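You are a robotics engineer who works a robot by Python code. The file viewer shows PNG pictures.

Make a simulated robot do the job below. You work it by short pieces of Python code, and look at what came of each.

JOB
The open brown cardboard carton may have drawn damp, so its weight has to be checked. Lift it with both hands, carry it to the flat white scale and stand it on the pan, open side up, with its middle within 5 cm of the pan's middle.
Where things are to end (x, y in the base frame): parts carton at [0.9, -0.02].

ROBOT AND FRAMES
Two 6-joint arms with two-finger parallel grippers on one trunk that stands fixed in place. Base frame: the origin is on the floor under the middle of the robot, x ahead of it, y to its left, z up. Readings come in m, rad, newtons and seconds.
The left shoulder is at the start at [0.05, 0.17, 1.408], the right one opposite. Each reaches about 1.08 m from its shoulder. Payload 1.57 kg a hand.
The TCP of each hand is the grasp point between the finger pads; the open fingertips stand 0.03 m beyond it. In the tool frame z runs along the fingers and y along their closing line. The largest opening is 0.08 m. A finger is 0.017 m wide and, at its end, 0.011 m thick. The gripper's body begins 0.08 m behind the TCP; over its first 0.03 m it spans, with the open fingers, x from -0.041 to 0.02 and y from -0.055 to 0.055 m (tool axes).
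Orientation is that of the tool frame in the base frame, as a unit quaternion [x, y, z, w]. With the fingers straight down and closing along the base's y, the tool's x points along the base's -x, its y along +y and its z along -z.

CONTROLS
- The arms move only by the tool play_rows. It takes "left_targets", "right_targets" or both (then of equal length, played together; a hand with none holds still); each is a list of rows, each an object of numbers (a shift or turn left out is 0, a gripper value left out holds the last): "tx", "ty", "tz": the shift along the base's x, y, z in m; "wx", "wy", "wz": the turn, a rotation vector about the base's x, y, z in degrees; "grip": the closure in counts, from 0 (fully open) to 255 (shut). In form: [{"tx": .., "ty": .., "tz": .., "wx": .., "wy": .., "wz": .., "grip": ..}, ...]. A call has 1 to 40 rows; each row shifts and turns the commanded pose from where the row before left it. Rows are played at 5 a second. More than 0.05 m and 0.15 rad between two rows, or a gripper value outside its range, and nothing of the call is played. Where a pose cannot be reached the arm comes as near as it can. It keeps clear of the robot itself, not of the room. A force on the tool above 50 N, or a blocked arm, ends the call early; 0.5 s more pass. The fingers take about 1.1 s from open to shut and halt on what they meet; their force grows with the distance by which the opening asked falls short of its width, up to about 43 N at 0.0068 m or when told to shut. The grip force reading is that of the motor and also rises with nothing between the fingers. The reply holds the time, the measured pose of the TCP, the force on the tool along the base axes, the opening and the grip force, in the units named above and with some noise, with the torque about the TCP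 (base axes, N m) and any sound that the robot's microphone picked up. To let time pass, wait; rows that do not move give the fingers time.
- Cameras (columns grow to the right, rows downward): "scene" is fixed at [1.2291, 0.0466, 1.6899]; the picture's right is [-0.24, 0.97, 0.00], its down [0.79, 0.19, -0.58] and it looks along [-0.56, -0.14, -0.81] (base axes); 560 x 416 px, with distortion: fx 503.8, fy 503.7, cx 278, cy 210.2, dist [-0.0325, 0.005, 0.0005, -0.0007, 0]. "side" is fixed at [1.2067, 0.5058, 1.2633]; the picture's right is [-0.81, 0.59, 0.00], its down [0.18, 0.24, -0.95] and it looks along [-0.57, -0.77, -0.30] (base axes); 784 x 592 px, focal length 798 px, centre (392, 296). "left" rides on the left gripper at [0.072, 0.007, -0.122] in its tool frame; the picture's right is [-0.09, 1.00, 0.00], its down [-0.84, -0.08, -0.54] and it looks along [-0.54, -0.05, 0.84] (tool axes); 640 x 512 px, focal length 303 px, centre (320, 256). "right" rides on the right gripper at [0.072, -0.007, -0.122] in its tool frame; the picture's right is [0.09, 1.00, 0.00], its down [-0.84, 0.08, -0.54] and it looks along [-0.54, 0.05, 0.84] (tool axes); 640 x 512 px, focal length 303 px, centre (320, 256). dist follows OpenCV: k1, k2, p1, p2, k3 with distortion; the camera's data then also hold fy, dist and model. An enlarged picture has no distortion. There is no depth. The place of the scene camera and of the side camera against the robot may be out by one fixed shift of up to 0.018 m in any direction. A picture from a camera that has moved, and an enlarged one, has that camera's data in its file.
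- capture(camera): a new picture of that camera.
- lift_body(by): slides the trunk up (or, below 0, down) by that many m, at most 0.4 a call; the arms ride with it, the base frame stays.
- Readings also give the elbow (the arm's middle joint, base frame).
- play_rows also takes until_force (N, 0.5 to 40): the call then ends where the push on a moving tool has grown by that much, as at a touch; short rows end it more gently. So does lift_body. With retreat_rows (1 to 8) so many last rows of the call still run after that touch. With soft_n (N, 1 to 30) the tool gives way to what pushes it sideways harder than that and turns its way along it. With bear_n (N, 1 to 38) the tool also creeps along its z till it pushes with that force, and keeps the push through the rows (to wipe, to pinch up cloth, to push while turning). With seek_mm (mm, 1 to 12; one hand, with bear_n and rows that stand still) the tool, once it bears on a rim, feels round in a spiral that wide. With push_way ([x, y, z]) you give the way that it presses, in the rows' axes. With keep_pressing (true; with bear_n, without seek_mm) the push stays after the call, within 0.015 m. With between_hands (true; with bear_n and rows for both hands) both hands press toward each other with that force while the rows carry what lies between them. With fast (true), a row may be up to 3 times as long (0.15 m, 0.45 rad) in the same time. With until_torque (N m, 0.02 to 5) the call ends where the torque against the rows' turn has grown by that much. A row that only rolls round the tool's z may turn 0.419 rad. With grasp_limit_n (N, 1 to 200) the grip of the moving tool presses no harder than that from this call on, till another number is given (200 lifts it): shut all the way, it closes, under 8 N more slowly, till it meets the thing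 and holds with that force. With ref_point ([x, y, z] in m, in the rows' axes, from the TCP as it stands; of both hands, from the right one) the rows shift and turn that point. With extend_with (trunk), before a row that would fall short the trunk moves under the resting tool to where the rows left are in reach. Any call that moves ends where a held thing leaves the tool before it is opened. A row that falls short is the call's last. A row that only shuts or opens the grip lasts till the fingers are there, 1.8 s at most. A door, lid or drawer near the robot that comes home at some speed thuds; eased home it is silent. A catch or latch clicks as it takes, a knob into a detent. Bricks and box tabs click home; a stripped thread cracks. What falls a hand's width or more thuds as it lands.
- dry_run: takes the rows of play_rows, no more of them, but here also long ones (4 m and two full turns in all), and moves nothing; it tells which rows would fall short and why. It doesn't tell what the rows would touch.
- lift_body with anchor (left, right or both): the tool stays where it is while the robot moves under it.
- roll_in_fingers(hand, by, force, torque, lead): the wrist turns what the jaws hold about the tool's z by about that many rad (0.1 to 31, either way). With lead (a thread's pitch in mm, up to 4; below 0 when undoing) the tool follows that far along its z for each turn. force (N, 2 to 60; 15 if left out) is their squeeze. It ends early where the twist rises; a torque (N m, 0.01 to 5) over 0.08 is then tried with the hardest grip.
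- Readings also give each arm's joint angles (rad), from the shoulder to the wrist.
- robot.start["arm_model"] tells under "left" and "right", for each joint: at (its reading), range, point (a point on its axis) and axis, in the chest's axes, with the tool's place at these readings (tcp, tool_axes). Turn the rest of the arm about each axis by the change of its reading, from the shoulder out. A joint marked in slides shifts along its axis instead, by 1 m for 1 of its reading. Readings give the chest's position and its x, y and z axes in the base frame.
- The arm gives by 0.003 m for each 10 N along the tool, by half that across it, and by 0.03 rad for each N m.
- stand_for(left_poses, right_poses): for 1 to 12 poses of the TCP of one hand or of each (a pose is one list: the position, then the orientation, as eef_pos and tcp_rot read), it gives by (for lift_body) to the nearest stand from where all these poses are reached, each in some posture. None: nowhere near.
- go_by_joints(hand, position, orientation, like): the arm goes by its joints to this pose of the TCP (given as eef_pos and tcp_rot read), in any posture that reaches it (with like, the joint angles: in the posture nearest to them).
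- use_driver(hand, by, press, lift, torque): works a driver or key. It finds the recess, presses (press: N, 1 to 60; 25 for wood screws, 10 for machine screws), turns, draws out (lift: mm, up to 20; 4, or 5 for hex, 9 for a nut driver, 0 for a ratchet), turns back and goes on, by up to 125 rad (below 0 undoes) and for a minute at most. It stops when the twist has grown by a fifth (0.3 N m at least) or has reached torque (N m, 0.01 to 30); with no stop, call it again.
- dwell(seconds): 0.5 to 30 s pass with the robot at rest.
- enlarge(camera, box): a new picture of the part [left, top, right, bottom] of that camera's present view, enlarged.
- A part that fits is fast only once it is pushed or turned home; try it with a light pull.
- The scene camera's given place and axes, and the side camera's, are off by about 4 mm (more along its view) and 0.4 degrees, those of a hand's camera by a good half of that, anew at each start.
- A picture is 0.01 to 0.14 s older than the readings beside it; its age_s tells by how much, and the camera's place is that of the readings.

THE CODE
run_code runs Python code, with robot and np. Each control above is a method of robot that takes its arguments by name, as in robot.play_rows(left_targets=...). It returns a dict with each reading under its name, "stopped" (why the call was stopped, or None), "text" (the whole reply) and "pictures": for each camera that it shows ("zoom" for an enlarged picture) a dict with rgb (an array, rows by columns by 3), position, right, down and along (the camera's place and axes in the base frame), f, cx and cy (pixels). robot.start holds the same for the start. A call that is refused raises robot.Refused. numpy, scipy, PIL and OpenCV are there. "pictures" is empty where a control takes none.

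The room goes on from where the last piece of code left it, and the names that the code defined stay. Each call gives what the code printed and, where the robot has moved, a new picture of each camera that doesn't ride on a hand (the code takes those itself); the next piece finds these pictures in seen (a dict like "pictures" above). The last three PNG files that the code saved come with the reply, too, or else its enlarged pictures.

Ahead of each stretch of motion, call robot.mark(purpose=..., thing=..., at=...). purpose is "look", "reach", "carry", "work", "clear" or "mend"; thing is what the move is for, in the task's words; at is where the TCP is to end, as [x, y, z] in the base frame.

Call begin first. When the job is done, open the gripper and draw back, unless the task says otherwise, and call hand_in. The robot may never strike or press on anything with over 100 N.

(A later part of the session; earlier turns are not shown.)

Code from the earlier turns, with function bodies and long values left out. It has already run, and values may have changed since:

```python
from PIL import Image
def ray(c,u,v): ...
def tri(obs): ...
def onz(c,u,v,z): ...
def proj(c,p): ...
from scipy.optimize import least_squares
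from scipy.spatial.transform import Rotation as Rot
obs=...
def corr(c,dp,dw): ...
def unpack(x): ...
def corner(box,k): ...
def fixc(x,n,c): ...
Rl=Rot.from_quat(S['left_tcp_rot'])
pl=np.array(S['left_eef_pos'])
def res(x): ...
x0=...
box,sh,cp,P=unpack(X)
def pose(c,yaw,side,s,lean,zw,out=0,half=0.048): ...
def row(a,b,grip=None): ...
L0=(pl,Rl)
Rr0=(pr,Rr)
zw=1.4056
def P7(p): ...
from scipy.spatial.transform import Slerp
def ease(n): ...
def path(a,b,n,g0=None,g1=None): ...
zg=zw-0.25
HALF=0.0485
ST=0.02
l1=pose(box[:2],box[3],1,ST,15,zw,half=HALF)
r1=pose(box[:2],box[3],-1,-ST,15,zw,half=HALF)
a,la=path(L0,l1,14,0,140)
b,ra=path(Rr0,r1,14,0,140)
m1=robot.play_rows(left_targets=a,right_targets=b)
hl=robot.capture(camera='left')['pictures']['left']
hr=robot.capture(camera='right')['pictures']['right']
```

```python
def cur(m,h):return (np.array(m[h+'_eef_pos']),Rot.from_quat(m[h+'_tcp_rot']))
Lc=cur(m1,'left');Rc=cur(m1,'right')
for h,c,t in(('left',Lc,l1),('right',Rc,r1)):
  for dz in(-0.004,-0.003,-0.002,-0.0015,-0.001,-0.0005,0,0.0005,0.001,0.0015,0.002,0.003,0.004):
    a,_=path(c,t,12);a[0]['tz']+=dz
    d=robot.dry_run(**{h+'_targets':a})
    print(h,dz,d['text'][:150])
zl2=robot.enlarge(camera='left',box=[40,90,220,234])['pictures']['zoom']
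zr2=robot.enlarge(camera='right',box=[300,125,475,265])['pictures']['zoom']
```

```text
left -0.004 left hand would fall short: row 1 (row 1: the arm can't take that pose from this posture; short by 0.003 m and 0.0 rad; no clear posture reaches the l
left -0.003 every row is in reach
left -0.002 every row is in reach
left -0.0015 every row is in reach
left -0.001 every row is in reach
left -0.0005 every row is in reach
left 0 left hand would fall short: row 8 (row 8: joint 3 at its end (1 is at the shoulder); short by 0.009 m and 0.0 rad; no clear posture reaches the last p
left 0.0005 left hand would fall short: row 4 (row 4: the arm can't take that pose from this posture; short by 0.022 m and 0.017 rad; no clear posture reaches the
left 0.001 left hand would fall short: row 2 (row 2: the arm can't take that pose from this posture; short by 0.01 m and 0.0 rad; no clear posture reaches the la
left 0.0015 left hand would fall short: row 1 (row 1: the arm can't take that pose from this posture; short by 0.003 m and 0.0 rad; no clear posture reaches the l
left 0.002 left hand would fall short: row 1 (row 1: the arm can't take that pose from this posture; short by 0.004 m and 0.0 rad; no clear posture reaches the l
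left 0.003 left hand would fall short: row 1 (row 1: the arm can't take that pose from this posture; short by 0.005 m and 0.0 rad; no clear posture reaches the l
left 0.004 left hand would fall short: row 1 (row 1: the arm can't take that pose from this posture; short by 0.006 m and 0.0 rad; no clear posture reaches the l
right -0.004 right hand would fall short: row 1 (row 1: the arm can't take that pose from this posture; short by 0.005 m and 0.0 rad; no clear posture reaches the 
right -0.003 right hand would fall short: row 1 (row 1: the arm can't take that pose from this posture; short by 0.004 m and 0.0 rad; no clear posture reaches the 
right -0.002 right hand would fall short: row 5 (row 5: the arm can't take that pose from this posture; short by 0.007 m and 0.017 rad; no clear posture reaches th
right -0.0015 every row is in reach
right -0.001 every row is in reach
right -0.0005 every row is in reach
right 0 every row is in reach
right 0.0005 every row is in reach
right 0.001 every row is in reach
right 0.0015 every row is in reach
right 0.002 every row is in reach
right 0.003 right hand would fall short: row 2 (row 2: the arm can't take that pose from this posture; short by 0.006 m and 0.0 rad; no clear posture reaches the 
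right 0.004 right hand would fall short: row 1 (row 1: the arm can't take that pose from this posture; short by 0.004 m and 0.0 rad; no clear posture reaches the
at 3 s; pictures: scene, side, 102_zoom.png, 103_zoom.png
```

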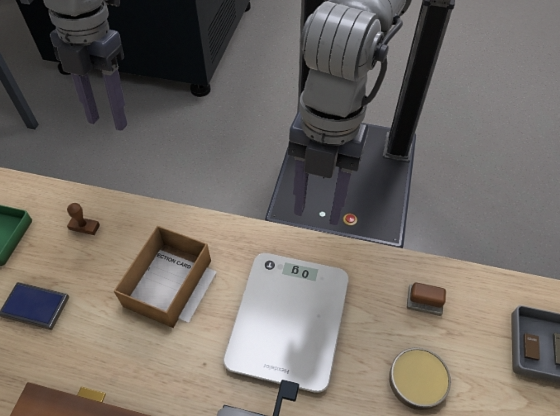

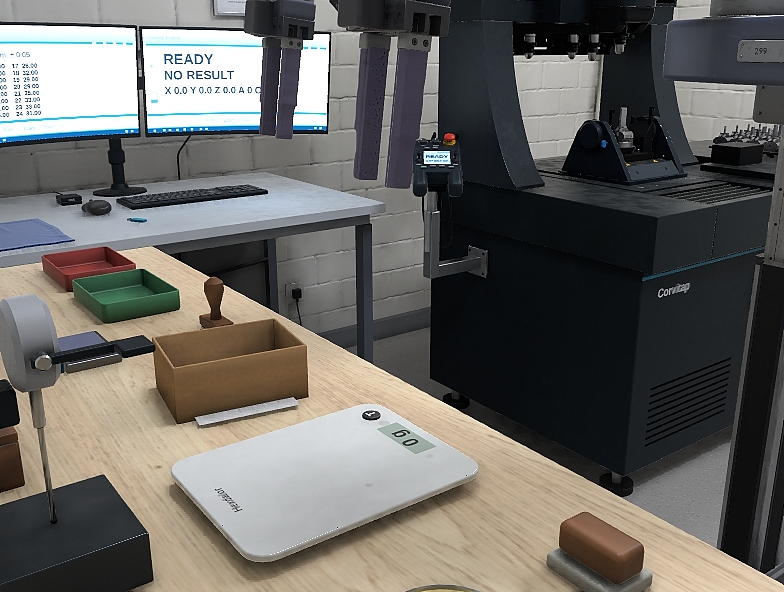

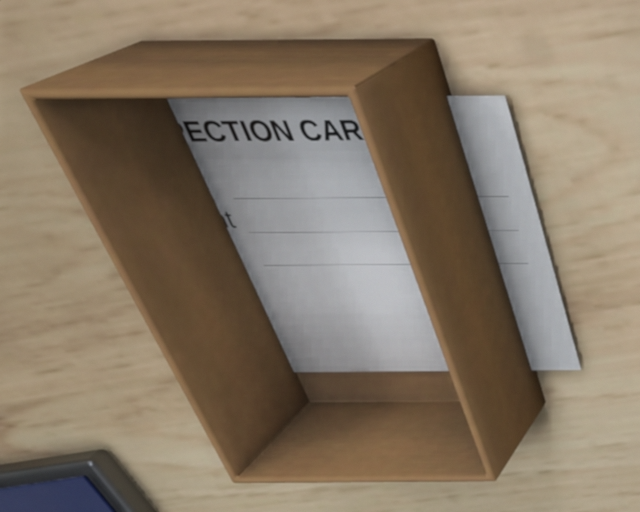

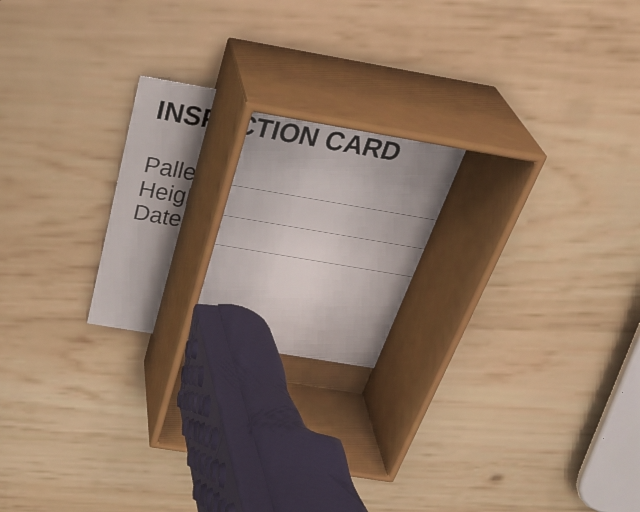

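```python
obs+=[('left',zl2,(-1,-1,1),21,89),('left',zl2,(-1,1,1),355,86),('left',zl2,(1,1,1),495,480),('left',zl2,(1,-1,1),233,482),('left',zl2,(-1,-1,0),142,41),('left',zl2,(-1,1,0),433,39),('left',zl2,(1,1,0),545,403),('left',zl2,'c1',582,370),('left',zl2,'c2',504,96),
('right',zr2,(-1,-1,0),229,38),('right',zr2,(-1,1,0),495,86),('right',zr2,(-1,1,1),547,157),('right',zr2,(-1,-1,1),246,100),('right',zr2,(1,-1,1),149,446),('right',zr2,(1,1,1),393,482),('right',zr2,(1,-1,0),145,364)]
def corr(c,dp,dw):
    M=np.array([c['right'],c['down'],c['along']]).T
    M2=M@Rot.from_rotvec(dw).as_matrix();c2=dict(c)
    c2['position']=c['position']+M@dp
    c2['right'],c2['down'],c2['along']=M2.T
    return c2
sol=least_squares(res,x0);X=sol.x;box,sh,cp,P=unpack(X)
cov=np.linalg.inv(sol.jac.T@sol.jac)
print('box',box,np.degrees(box[3]),'sd',np.sqrt(np.diag(cov))[:7]);print(np.sqrt(np.mean(sol.fun**2)),np.abs(sol.fun).max());print(P)
l1=pose(box[:2],box[3],1,ST,15,zw,half=HALF);r1=pose(box[:2],box[3],-1,-ST,15,zw,half=HALF)
a,la=path(Lc,l1,10);b,ra=path(Rc,r1,10);a[0]['tz']-=0.0018;b[0]['tz']+=0.0003
d=robot.dry_run(left_targets=a,right_targets=b);print(d['text'])
if d['text'].startswith('every') and np.linalg.norm(box[:2]-[.87,-.243])<0.008:
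    robot.mark(purpose='reach',thing='open brown cardboard carton',at=[float(r1[0][0]),float(r1[0][1]),0.953])
    m2=robot.play_rows(left_targets=a,right_targets=b)
    print(m2['text']);print(np.array(P7(la)),np.array(P7(ra)))
    hl=robot.capture(camera='left')['pictures']['left'];hr=robot.capture(camera='right')['pictures']['right']
    Image.fromarray(hl['rgb']).save('l.png');Image.fromarray(hr['rgb']).save('r.png')
```

```text
box [ 0.8709 -0.2455  0.8955 -0.1579  0.141   0.1003  0.0599] -9.046254327242078 sd [0.0012 0.001  0.0012 0.0019 0.0004 0.0003 0.0004]
0.6257781308233615 1.6500375407576655
{'d1': array([ 0.791 , -0.0513,  0.9152]), 'd2': array([0.7905, 0.0091, 0.9133]), 'd3': array([0.8141, 0.0093, 0.913 ]), 'd4': array([ 0.8141, -0.0506,  0.914 ]), 'T': array([ 0.8023, -0.0764,  0.9142]), 'spot': array([0.8755, 0.0282, 0.9142]), 'c1': array([ 0.9347, -0.1842,  0.899 ]), 'c2': array([ 0.8294, -0.1677,  0.8992])}
every row is in reach
clock: 5.3
left_eef_pos: [0.8991, -0.1968, 1.1933]
left_tcp_rot: [0.077, 0.988, -0.01, 0.131]
left_ft_force: [-0.1, 0.5, 0.3]
left_moment: [0.03, 0.0, 0.04]
left_grip_width: 0.0365
left_finger_force: 0.0
left_joint angles: [-0.426, 0.0, 0.229, 0.237, -0.073, -1.318, 0.279]
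left_elbow: [0.749, -0.1501, 1.4063]
right_eef_pos: [0.8422, -0.2914, 1.1924]
right_tcp_rot: [0.079, 0.988, -0.008, 0.13]
right_ft_force: [0.2, -1.2, 0.3]
right_moment: [0.01, 0.0, 0.0]
right_grip_width: 0.0363
right_finger_force: 0.1
right_joint angles: [0.15, 0.0, 0.159, 0.183, 0.0, -1.307, 0.009]
right_elbow: [0.684, -0.2669, 1.4093]
left joints allow a turn about the tool's z of: [3.142, -2.618]
right joints allow a turn about the tool's z of: [1.571, -2.967]
trunk travel left (down, up): [-0.913, 0.057]
chest position: [0.001, 0.0, 1.4071]
chest axes: [[1.0, 0.0, -0.001], [0.0, 1.0, 0.0007], [0.001, -0.0007, 1.0]]
[ 0.8983 -0.2008  1.1936  0.0782  0.9884 -0.0103  0.1301] [ 0.8435 -0.2903  1.1937  0.0782  0.9884 -0.0103  0.1301]
at 5 s; pictures: scene, side, l.png, r.png
```

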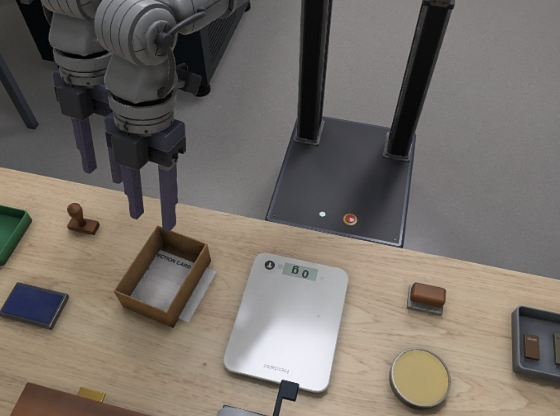

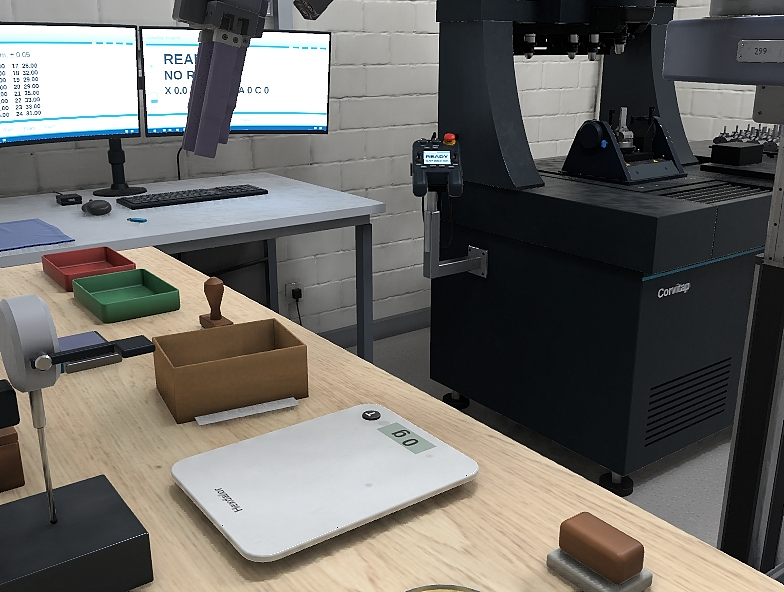

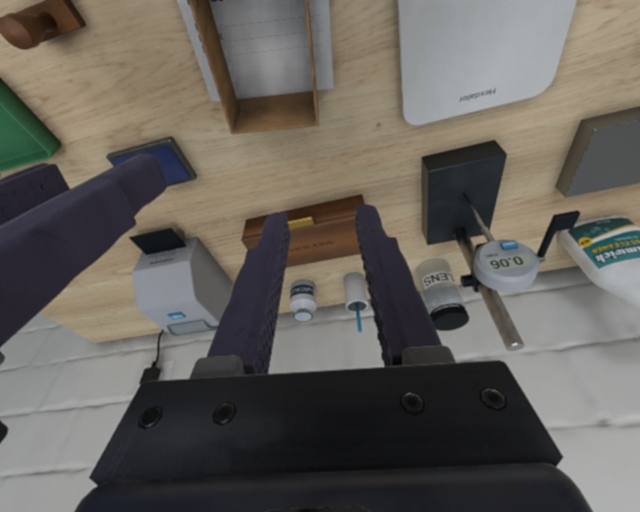

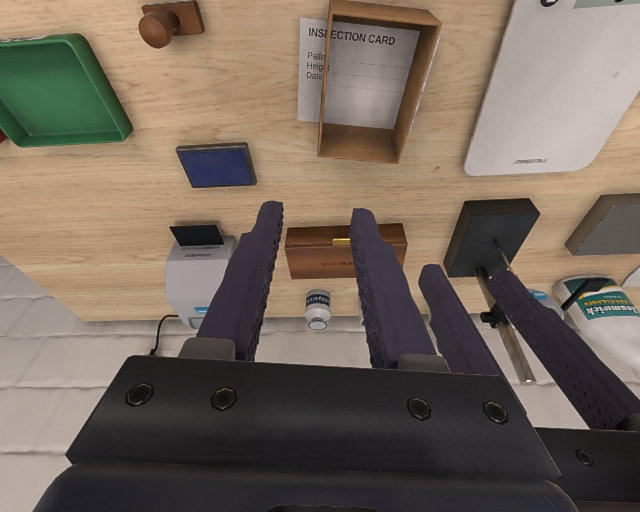

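```python
zl3=robot.enlarge(camera='left',box=[170,0,350,144])['pictures']['zoom']
zr3=robot.enlarge(camera='right',box=[265,0,485,176])['pictures']['zoom']
for n,c in(('left',zl3),('right',zr3)):
    for k in[(1,1,1),(1,-1,1),(-1,1,1),(-1,-1,1)]:print(n,k,proj(fixc(X,n,c),corner(box,k)))
def inbox(p):return Rot.from_euler('z',-box[3]).apply(np.array(p)-box[:3])
print(inbox(m2['left_eef_pos']),inbox(m2['right_eef_pos']))
print(robot.capture(camera='left')['text'])
for h in('left','right'):
    p,R=cur(m2,h);c=zl3 if h=='left' else zr3
    print(h,c['position']-R.apply([.072,.007 if h=='left' else -.007,-.122]),p)
```

```text
left (1, 1, 1) [519.477  451.0886]
left (1, -1, 1) [208.7086 481.7023]
left (-1, 1, 1) [ 457.8772 -177.5147]
left (-1, -1, 1) [  14.7516 -121.7285]
right (1, 1, 1) [388.4546 480.37  ]
right (1, -1, 1) [153.3461 460.1246]
right (-1, 1, 1) [514.5458  72.0051]
right (-1, -1, 1) [189.7314  36.2858]
[0.0202 0.0525 0.2978] [-0.0211 -0.0498  0.2969]
taken
left [ 0.8973 -0.1967  1.1937] [ 0.8991 -0.1968  1.1933]
right [ 0.8413 -0.291   1.1923] [ 0.8422 -0.2914  1.1924]
at 5 s; pictures: 110_zoom.png, 111_zoom.png
```

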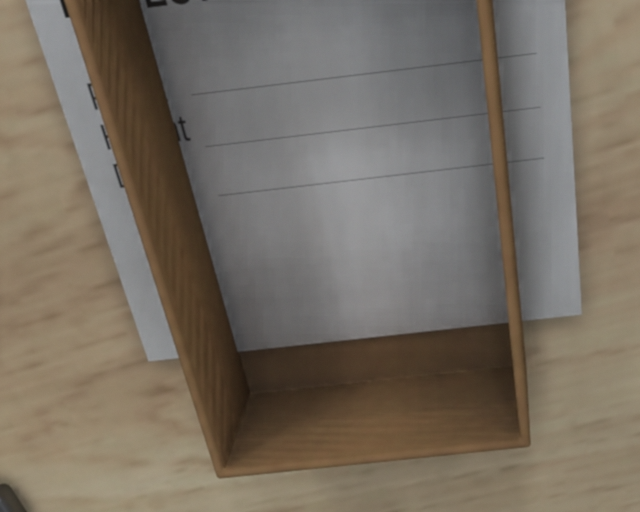

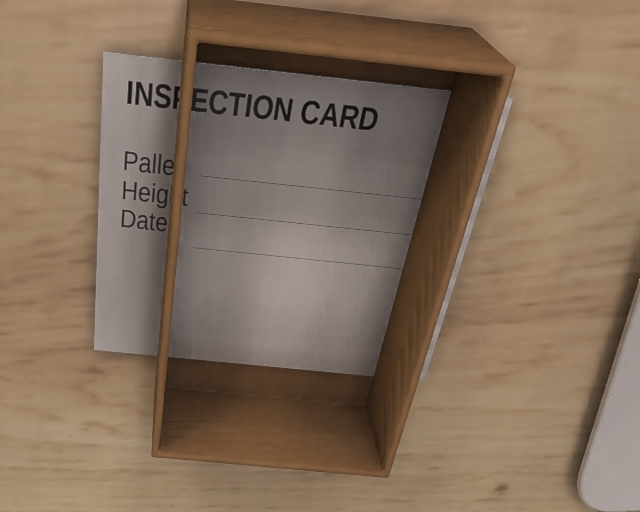

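```python
robot.mark(purpose='reach',thing='open brown cardboard carton',at=[0.842,-0.291,0.951])
m3=robot.lift_body(by=-0.241)
print(m3['text'])
hl=robot.capture(camera='left')['pictures']['left'];hr=robot.capture(camera='right')['pictures']['right']
Image.fromarray(hl['rgb']).save('l.png');Image.fromarray(hr['rgb']).save('r.png')
s3=robot.enlarge(camera='side',box=[110,250,370,445])['pictures']['zoom'];Image.fromarray(s3['rgb']).save('s.png')
```

```text
clock: 8.6
left_eef_pos: [0.8962, -0.1979, 0.9523]
left_tcp_rot: [0.077, 0.988, -0.01, 0.131]
left_ft_force: [-0.1, 0.6, 0.5]
left_moment: [0.03, -0.01, -0.01]
left_grip_width: 0.0365
left_finger_force: 0.1
left_joint angles: [-0.426, 0.0, 0.23, 0.237, -0.073, -1.318, 0.281]
left_elbow: [0.7497, -0.1494, 1.1684]
right_eef_pos: [0.8413, -0.2905, 0.9532]
right_tcp_rot: [0.078, 0.988, -0.011, 0.131]
right_ft_force: [-0.3, -0.1, 0.6]
right_moment: [0.03, 0.05, -0.02]
right_grip_width: 0.0363
right_finger_force: 0.1
right_joint angles: [0.148, 0.0, 0.159, 0.183, -0.005, -1.306, 0.01]
right_elbow: [0.6847, -0.2636, 1.1644]
trunk travel left (down, up): [-0.672, 0.298]
chest position: [0.001, -0.0009, 1.1671]
chest axes: [[1.0, 0.0, -0.001], [0.0, 1.0, 0.0007], [0.001, -0.0007, 1.0]]
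at 9 s; pictures: scene, side, l.png, r.png, s.png
```

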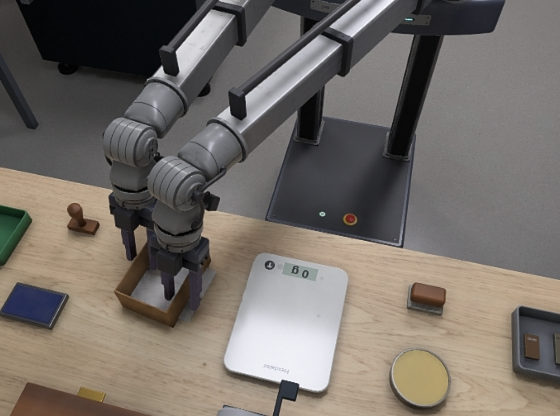

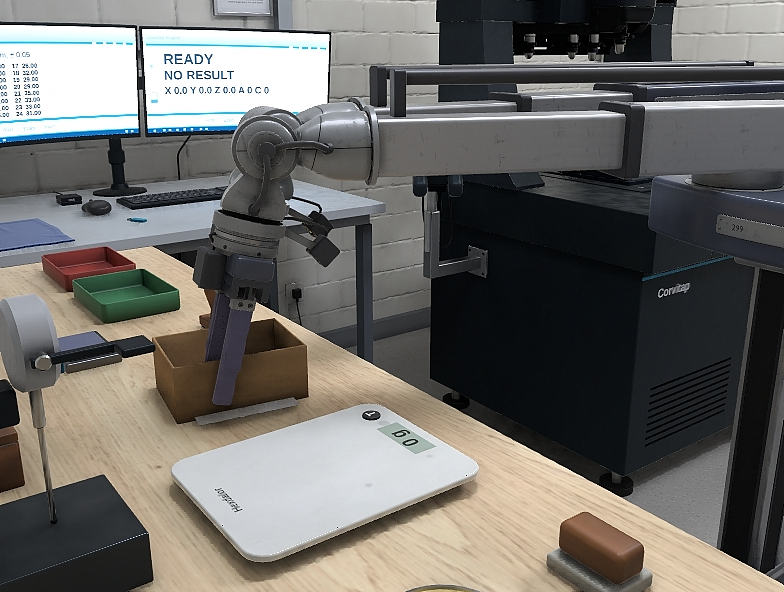

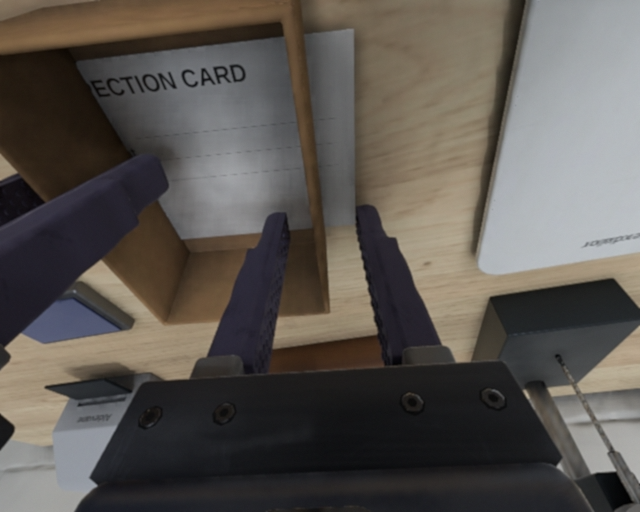

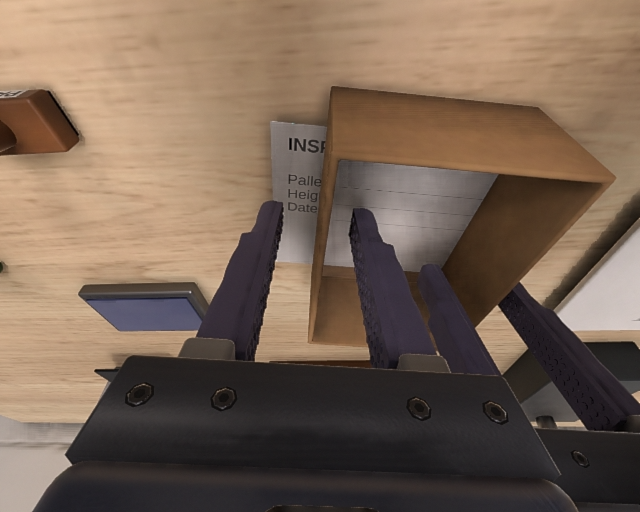

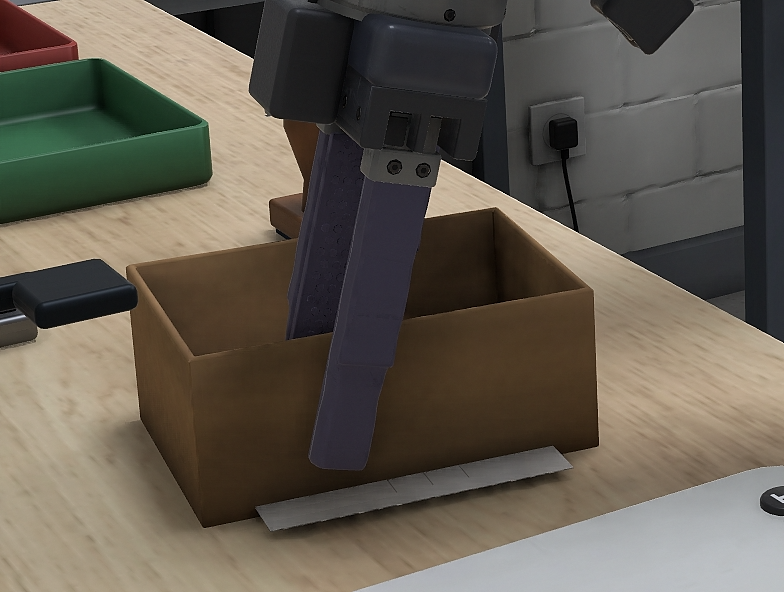

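```python
def carry_rows(m,c0,c1,dyaw,n):
    out={}
    for h in('left','right'):
        p,R=cur(m,h);ps=[]
        for t in ease(n):
            Q=Rot.from_euler('z',dyaw*t);c=np.r_[np.array(c0)*(1-t)+np.array(c1)*t,0]
            ps.append((c+Q.apply(p-np.r_[c0,0]),Q*R))
        out[h+'_targets']=[row(ps[i],ps[i+1]) for i in range(n)]
    return out
def window(m,c0,c1,dyaw):
    for h in('left','right'):
        ok=[];ok0=[]
        for dz in np.arange(-0.003,0.0031,0.0005):
            r=carry_rows(m,c0,c1,dyaw,14);r[h+'_targets'][0]['tz']+=float(dz)
            if robot.dry_run(**r)['text'].startswith('every'):ok.append(round(float(dz),4))
        print(h,ok)
window(m3,box[:2],[0.897,-0.02],-box[3])
e1=robot.enlarge(camera='left',box=[240,180,400,308]);e2=robot.enlarge(camera='right',box=[240,180,400,308])
```

```text
left [-0.0015, -0.001, -0.0005, 0.0, 0.0005, 0.001, 0.0015, 0.002]
right [-0.0015, -0.001, -0.0005, 0.0, 0.0005, 0.001, 0.0015, 0.002, 0.0025]
at 9 s; pictures: scene, side, 144_zoom.png, 145_zoom.png
```

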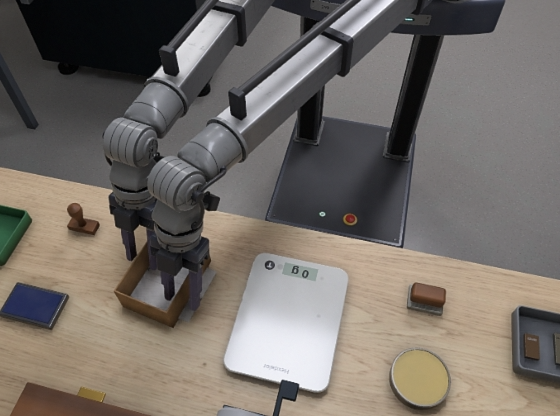

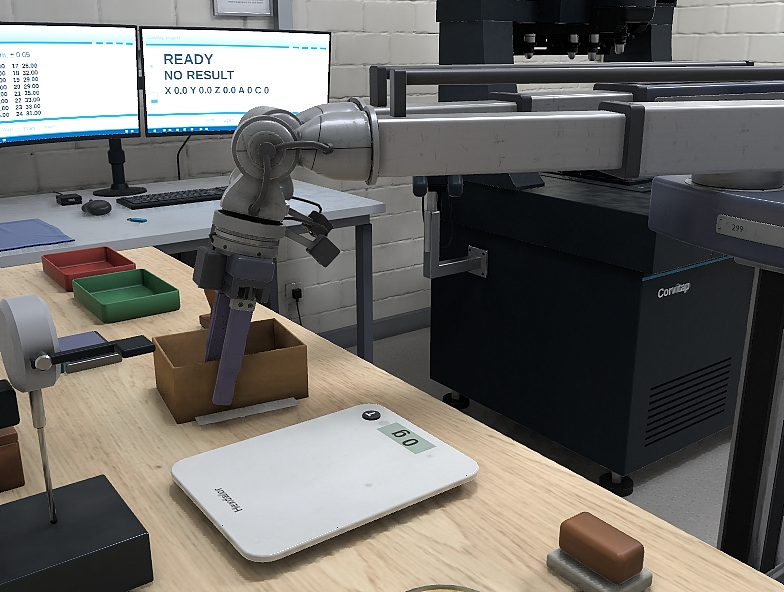

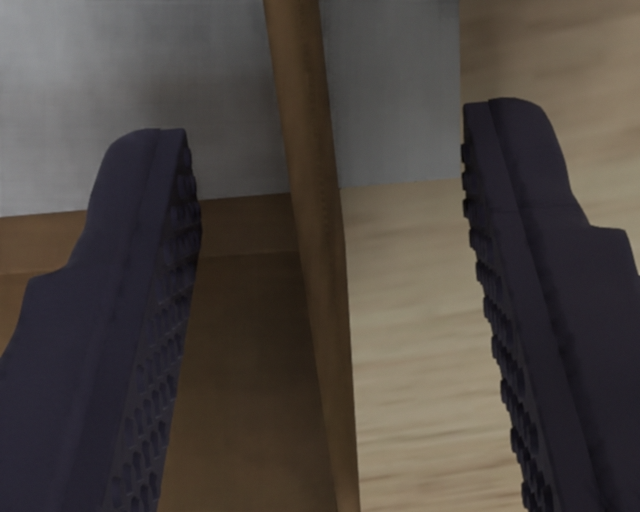

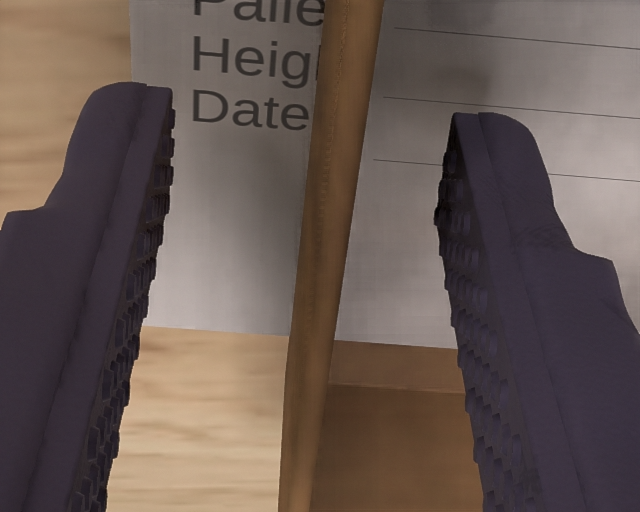

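```python
v=np.array([-np.sin(box[3]),np.cos(box[3])])
def cl(d):return [dict(tx=float(v[0]*d),ty=float(v[1]*d),tz=0.0003,grip=175),dict(grip=205),dict(grip=225),dict(grip=255),dict(),dict()]
robot.mark(purpose='reach',thing='open brown cardboard carton',at=[0.842,-0.288,0.953])
m4=robot.play_rows(left_targets=cl(-0.001),right_targets=cl(0.0025),grasp_limit_n=20)
print(m4['text'])
hl=robot.capture(camera='left')['pictures']['left'];hr=robot.capture(camera='right')['pictures']['right']
Image.fromarray(hl['rgb']).save('l.png');Image.fromarray(hr['rgb']).save('r.png')
```

```text
clock: 11.7
left_eef_pos: [0.8984, -0.1982, 0.9527]
left_tcp_rot: [0.076, 0.988, -0.01, 0.133]
left_ft_force: [1.7, -2.1, -0.2]
left_mean force: [0.25, -0.93, 0.21]
left_moment: [0.0, 0.05, 0.03]
left_grip_width: 0.0027
left_finger_force: 18.9
left_joint angles: [-0.426, 0.0, 0.23, 0.236, -0.073, -1.311, 0.283]
left_elbow: [0.747, -0.1459, 1.1694]
right_eef_pos: [0.8436, -0.2889, 0.953]
right_tcp_rot: [0.077, 0.988, -0.01, 0.131]
right_ft_force: [-0.3, 0.8, 0.4]
right_mean force: [-0.07, 0.93, 0.04]
right_moment: [0.01, -0.04, 0.07]
right_grip_width: 0.0023
right_finger_force: 20.7
right_joint angles: [0.147, 0.0, 0.159, 0.183, -0.002, -1.307, 0.01]
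right_elbow: [0.6865, -0.2631, 1.165]
left joints allow a turn about the tool's z of: [3.142, -2.618]
right joints allow a turn about the tool's z of: [1.571, -2.967]
trunk travel left (down, up): [-0.672, 0.298]
chest position: [0.0013, -0.001, 1.1659]
chest axes: [[1.0, 0.0, -0.001], [0.0, 1.0, 0.0007], [0.001, -0.0007, 1.0]]
at 12 s; pictures: scene, side, l.png, r.png
```

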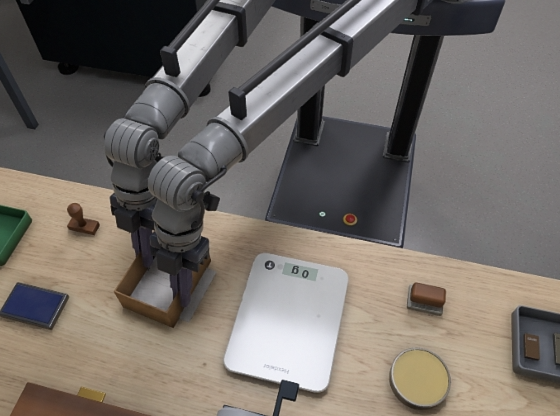

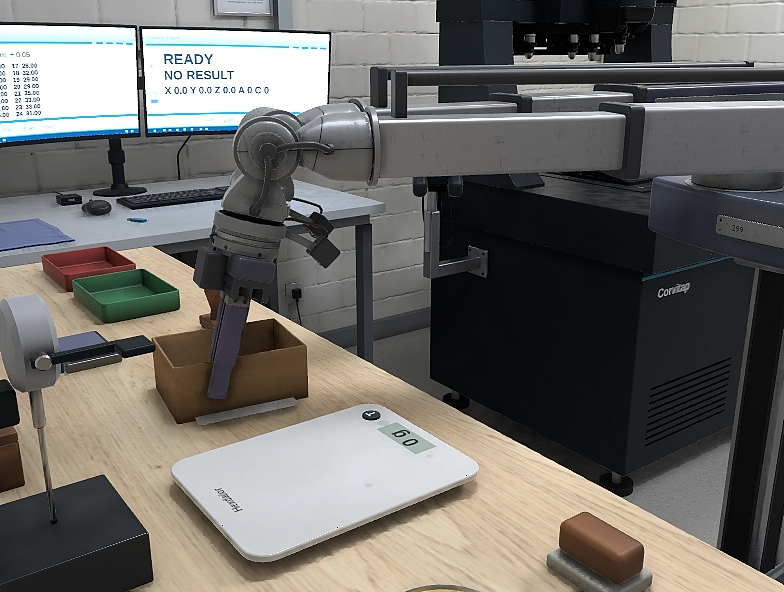

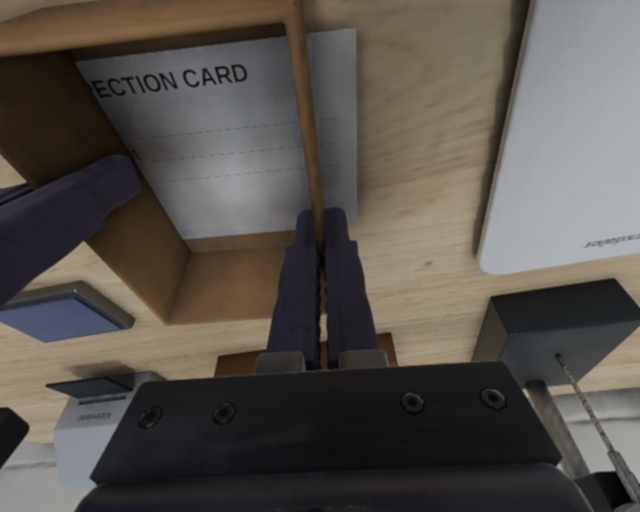

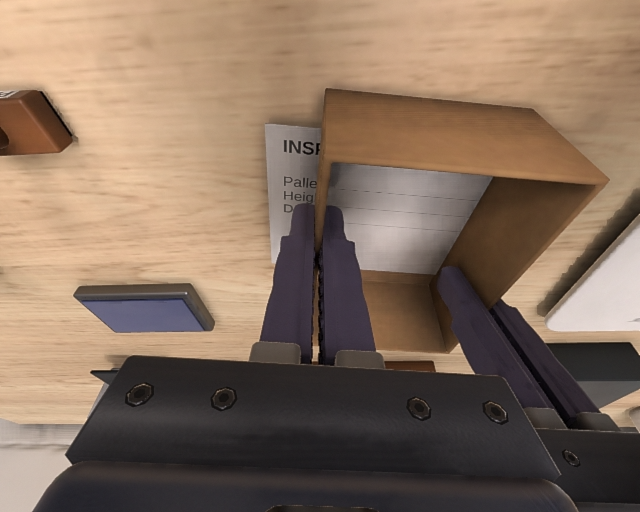

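```python
robot.mark(purpose='carry',thing='open brown cardboard carton',at=[0.879,-0.068,0.971])
m5=robot.lift_body(by=0.07)
print(m5['text'])
hl=robot.capture(camera='left')['pictures']['left'];hr=robot.capture(camera='right')['pictures']['right']
Image.fromarray(hl['rgb']).save('l.png');Image.fromarray(hr['rgb']).save('r.png')
s5=robot.enlarge(camera='side',box=[110,240,390,450])['pictures']['zoom'];Image.fromarray(s5['rgb']).save('s.png')
cmid=(np.array(m5['left_eef_pos'])+m5['right_eef_pos'])[:2]/2;print(cmid)
window(m5,cmid,[0.899,-0.02],-box[3])
```

```text
clock: 12.9
left_eef_pos: [0.8978, -0.197, 1.0242]
left_tcp_rot: [0.08, 0.988, -0.01, 0.132]
left_ft_force: [0.1, -2.2, -0.4]
left_moment: [-0.06, -0.03, 0.1]
left_grip_width: 0.0027
left_finger_force: 18.4
left_joint angles: [-0.426, 0.0, 0.23, 0.237, -0.073, -1.312, 0.276]
left_elbow: [0.75, -0.1457, 1.2401]
right_eef_pos: [0.8419, -0.289, 1.0245]
right_tcp_rot: [0.077, 0.989, -0.01, 0.13]
right_ft_force: [-1.0, 1.4, -0.5]
right_moment: [0.05, 0.03, 0.09]
right_grip_width: 0.0023
right_finger_force: 19.8
right_joint angles: [0.147, 0.0, 0.159, 0.185, -0.003, -1.309, 0.01]
right_elbow: [0.6868, -0.2642, 1.2361]
trunk travel left (down, up): [-0.742, 0.228]
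chest position: [0.001, 0.0001, 1.2368]
chest axes: [[1.0, 0.0, -0.0009], [0.0, 1.0, 0.0006], [0.0009, -0.0006, 1.0]]
[ 0.8699 -0.243 ]
left [-0.0015, -0.001, -0.0005, 0.0, 0.0005, 0.001, 0.0015, 0.002]
right [-0.0015, -0.001, -0.0005, 0.0, 0.0005, 0.001, 0.0015, 0.002, 0.0025]
at 13 s; pictures: scene, side, l.png, r.png, s.png
```

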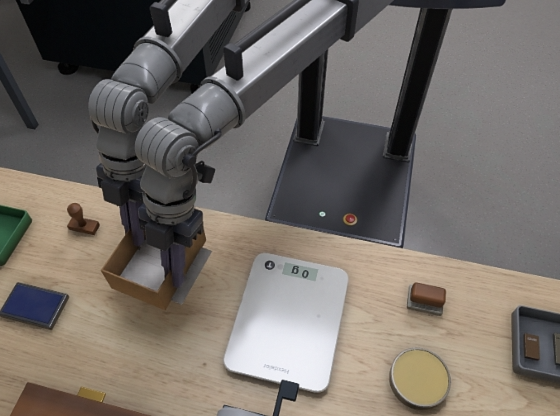

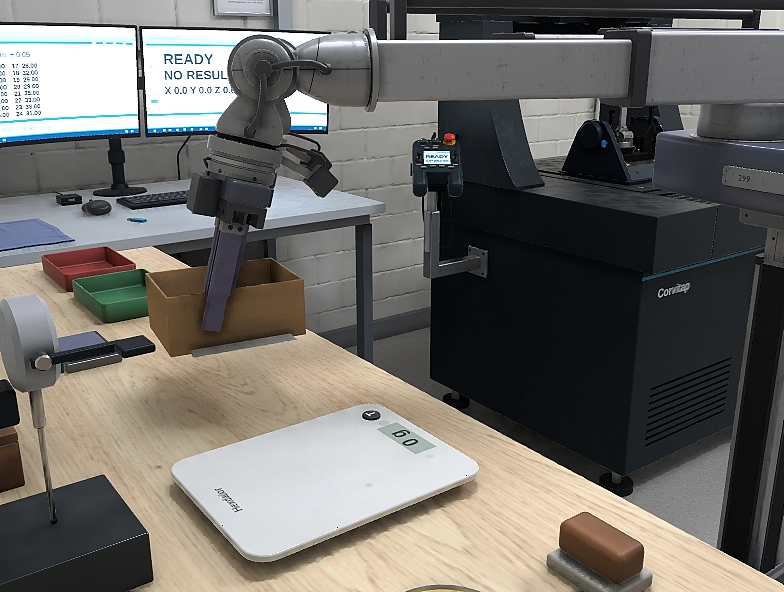

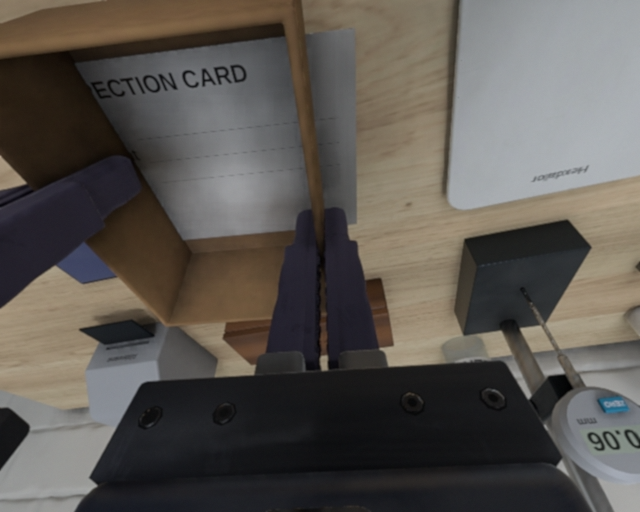

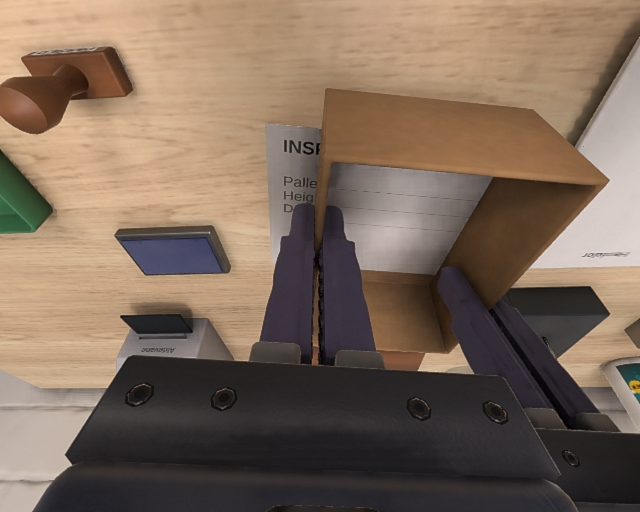

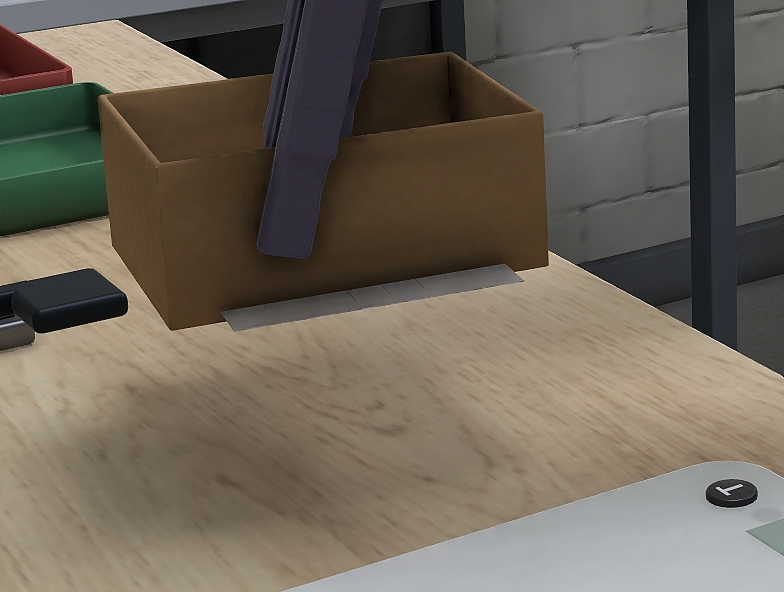

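```python
r=carry_rows(m5,cmid,[0.899,-0.02],-box[3],14)
r['left_targets'][0]['tz']+=0.0002;r['right_targets'][0]['tz']+=0.0003
m6=robot.play_rows(**r)
print(m6['text'])
hl=robot.capture(camera='left')['pictures']['left'];hr=robot.capture(camera='right')['pictures']['right']
Image.fromarray(hl['rgb']).save('l.png');Image.fromarray(hr['rgb']).save('r.png')
s6=robot.enlarge(camera='side',box=[140,300,500,570])['pictures']['zoom'];Image.fromarray(s6['rgb']).save('s.png')
```

```text
clock: 16.1
left_eef_pos: [0.9193, 0.03, 1.023]
left_tcp_rot: [-0.001, 0.991, -0.001, 0.133]
left_ft_force: [1.5, -2.1, -1.2]
left_moment: [0.05, -0.02, 0.12]
left_grip_width: 0.0027
left_finger_force: 18.7
left_joint angles: [-0.171, 0.0, 0.209, 0.213, -0.047, -1.306, 0.178]
left_elbow: [0.7635, 0.0477, 1.2382]
right_eef_pos: [0.8789, -0.0683, 1.0225]
right_tcp_rot: [0.001, 0.991, -0.001, 0.13]
right_ft_force: [-1.0, 1.1, 0.2]
right_moment: [-0.03, 0.0, 0.08]
right_grip_width: 0.0023
right_finger_force: 20.9
right_joint angles: [-0.131, 0.0, 0.178, 0.201, -0.035, -1.311, 0.138]
right_elbow: [0.7231, -0.0779, 1.2361]
left joints allow a turn about the tool's z of: [3.142, -2.793]
right joints allow a turn about the tool's z of: [1.571, -3.142]
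trunk travel left (down, up): [-0.742, 0.228]
chest position: [0.0007, 0.0013, 1.2355]
chest axes: [[1.0, 0.0, -0.0011], [0.0, 1.0, 0.0001], [0.0011, -0.0001, 1.0]]
at 16 s; pictures: scene, side, l.png, r.png, s.png
```

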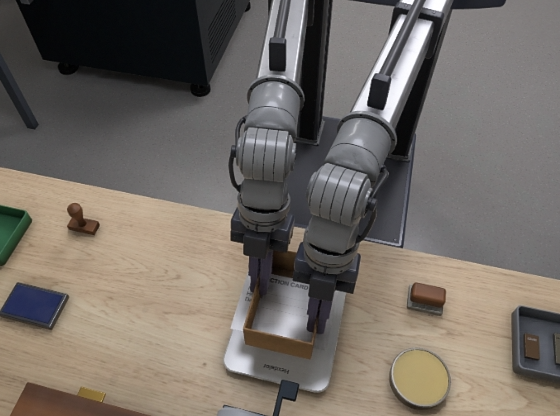

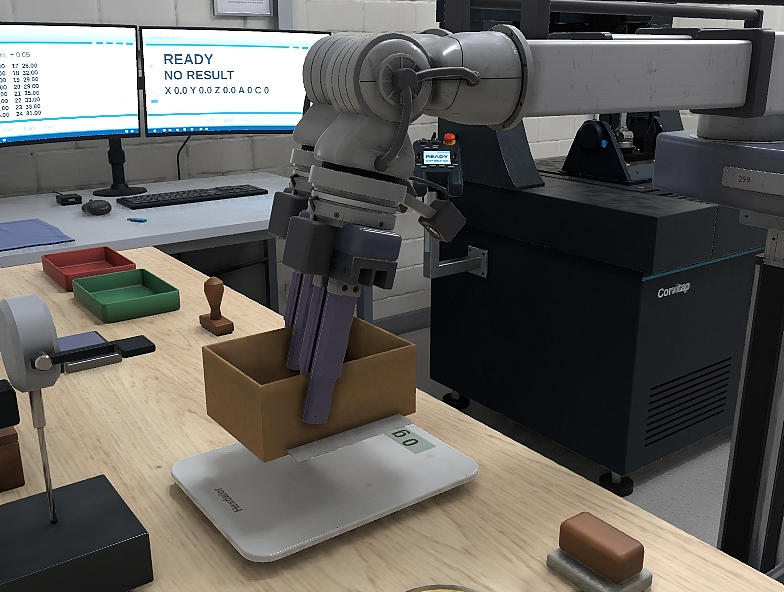

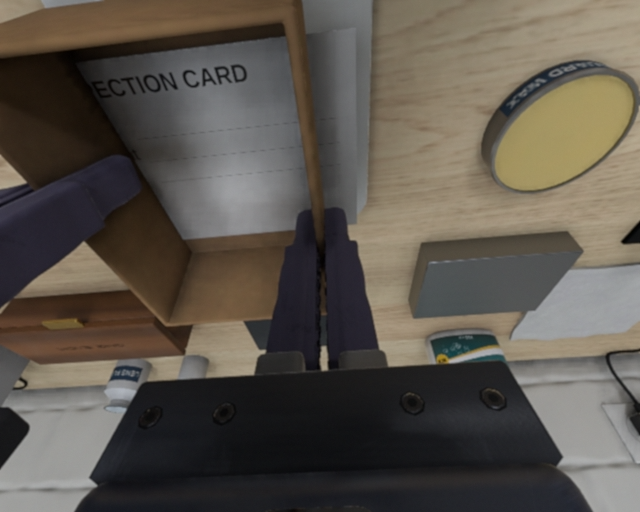

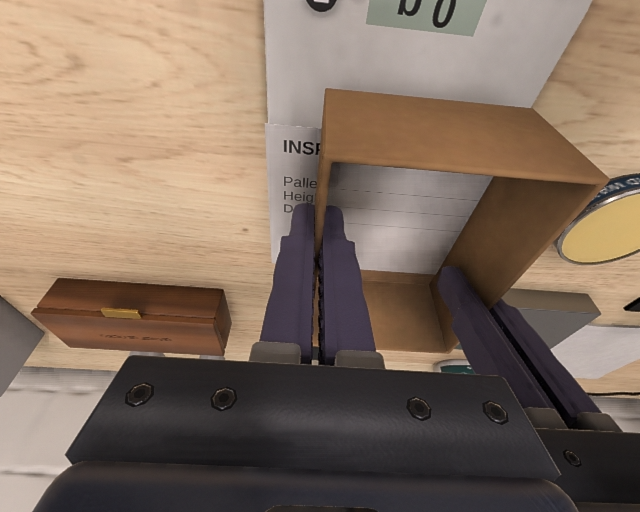

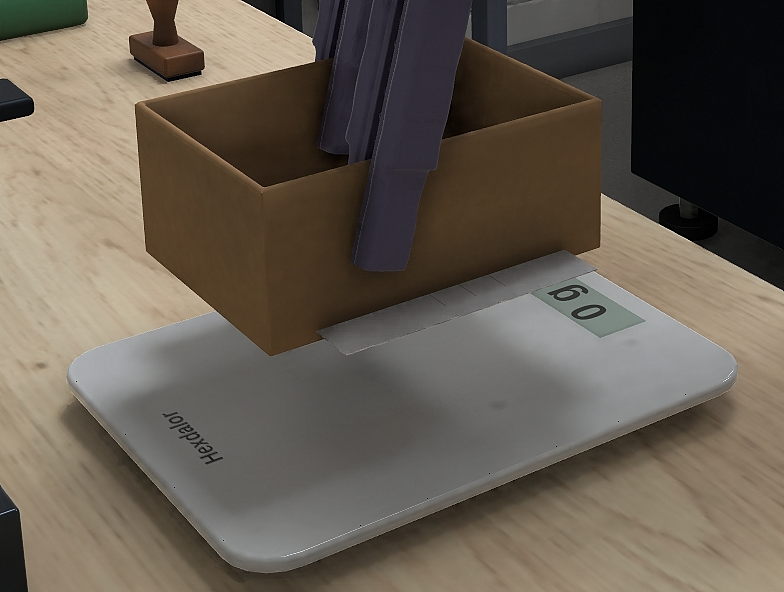

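```python
m7=robot.lift_body(by=-0.054,until_force=3)
print(m7['text'])
hr=robot.capture(camera='right')['pictures']['right'];Image.fromarray(hr['rgb']).save('r.png')
s7=robot.enlarge(camera='side',box=[140,300,500,570])['pictures']['zoom'];Image.fromarray(s7['rgb']).save('s.png')
```

```text
clock: 20.3
left_eef_pos: [0.9205, 0.0287, 0.9709]
left_tcp_rot: [-0.001, 0.991, 0.0, 0.133]
left_ft_force: [-0.2, -0.9, -1.0]
left_moment: [0.01, 0.0, 0.04]
left_grip_width: 0.0027
left_finger_force: 18.9
left_joint angles: [-0.173, 0.0, 0.209, 0.215, -0.047, -1.307, 0.178]
left_elbow: [0.7611, 0.0451, 1.1854]
right_eef_pos: [0.8798, -0.0677, 0.9712]
right_tcp_rot: [0.001, 0.992, -0.001, 0.129]
right_ft_force: [-0.8, 1.6, 0.0]
right_moment: [0.02, -0.05, 0.03]
right_grip_width: 0.0023
right_finger_force: 20.8
right_joint angles: [-0.131, 0.0, 0.178, 0.201, -0.035, -1.311, 0.136]
right_elbow: [0.721, -0.0821, 1.1835]
trunk travel left (down, up): [-0.689, 0.281]
chest position: [-0.0003, -0.0009, 1.1832]
chest axes: [[1.0, 0.0, -0.0011], [0.0, 1.0, 0.0001], [0.0011, -0.0001, 1.0]]
stopped: the force on the tool changed by as much as was asked; the commanded pose is now the measured one
at 20 s; pictures: scene, side, r.png, s.png
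```

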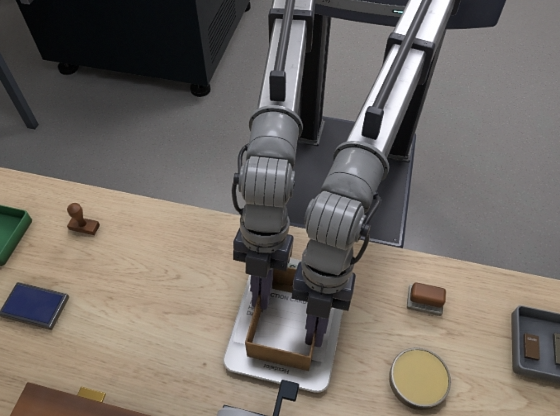

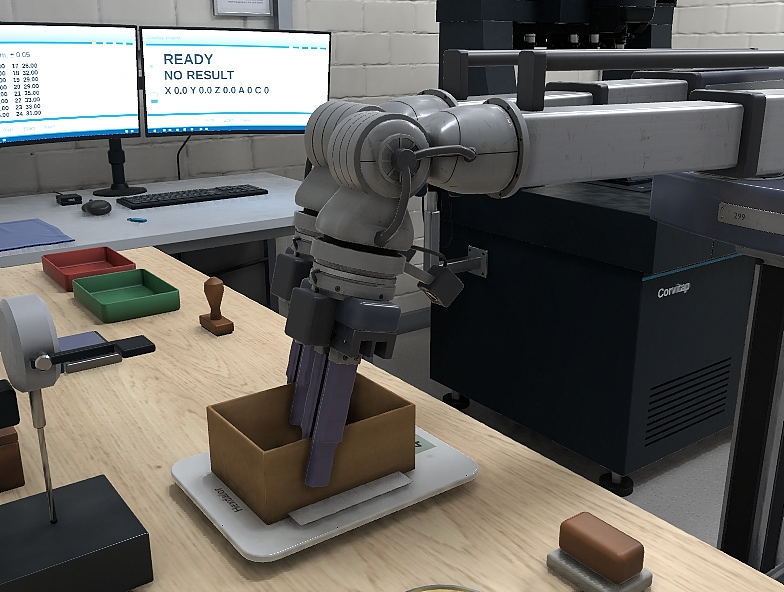

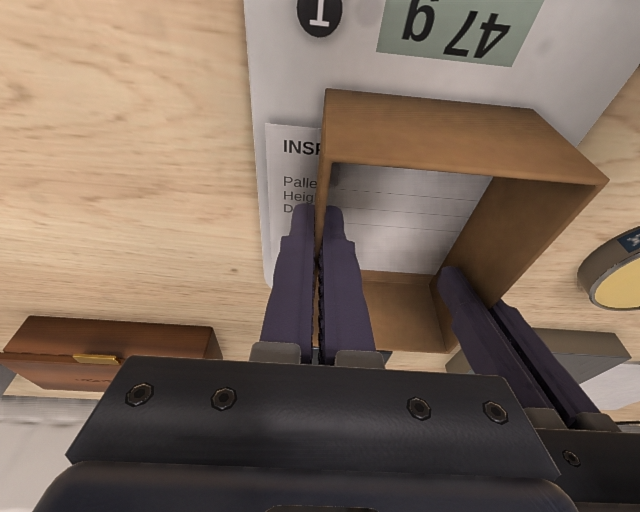

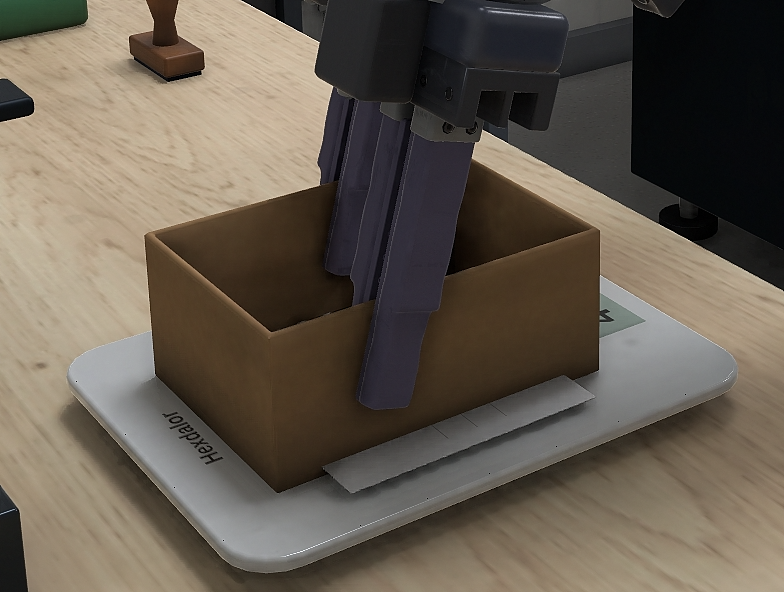

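```python
robot.mark(purpose='clear',thing='open brown cardboard carton',at=[0.88,-0.068,1.141])
m8=robot.play_rows(left_targets=[dict(grip=115)],right_targets=[dict(grip=115)])
print(m8['stopped'],m8['left_grip_width'],m8['right_grip_width'],m8['left_ft_force'],m8['right_ft_force'],m8['left_eef_pos'],m8['right_eef_pos'])
if min(m8['left_grip_width'],m8['right_grip_width'])>0.03:
    m9=robot.lift_body(by=0.17);print(m9['text'])
    f1=robot.enlarge(camera='scene',box=[180,236,400,416])['pictures']['zoom']
    f2=robot.enlarge(camera='side',box=[140,300,500,570])['pictures']['zoom']
else:print(m8['text'])
```

```text
None 0.0444 0.0435 [0.4, 0.0, 0.4] [-0.3, 0.7, -0.2] [0.9204, 0.0288, 0.9704] [0.8797, -0.0676, 0.9707]
clock: 23.9
left_eef_pos: [0.9205, 0.0293, 1.1416]
left_tcp_rot: [0.0, 0.991, 0.0, 0.131]
left_ft_force: [0.5, 0.1, -0.1]
left_moment: [-0.04, 0.0, -0.04]
left_grip_width: 0.0444
left_finger_force: 0.0
left_joint angles: [-0.173, 0.0, 0.209, 0.215, -0.047, -1.309, 0.178]
left_elbow: [0.763, 0.0445, 1.3572]
right_eef_pos: [0.8796, -0.0682, 1.14]
right_tcp_rot: [0.001, 0.992, 0.0, 0.129]
right_ft_force: [0.8, -0.4, 0.8]
right_moment: [-0.03, -0.01, -0.01]
right_grip_width: 0.0435
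right_finger_force: 0.0
right_joint angles: [-0.131, 0.0, 0.178, 0.201, -0.035, -1.312, 0.136]
right_elbow: [0.7222, -0.0801, 1.3549]
trunk travel left (down, up): [-0.859, 0.111]
chest position: [0.0015, -0.001, 1.3531]
chest axes: [[1.0, 0.0, -0.0009], [0.0, 1.0, 0.0001], [0.0009, -0.0001, 1.0]]
at 24 s; pictures: scene, side, 193_zoom.png, 194_zoom.png
```

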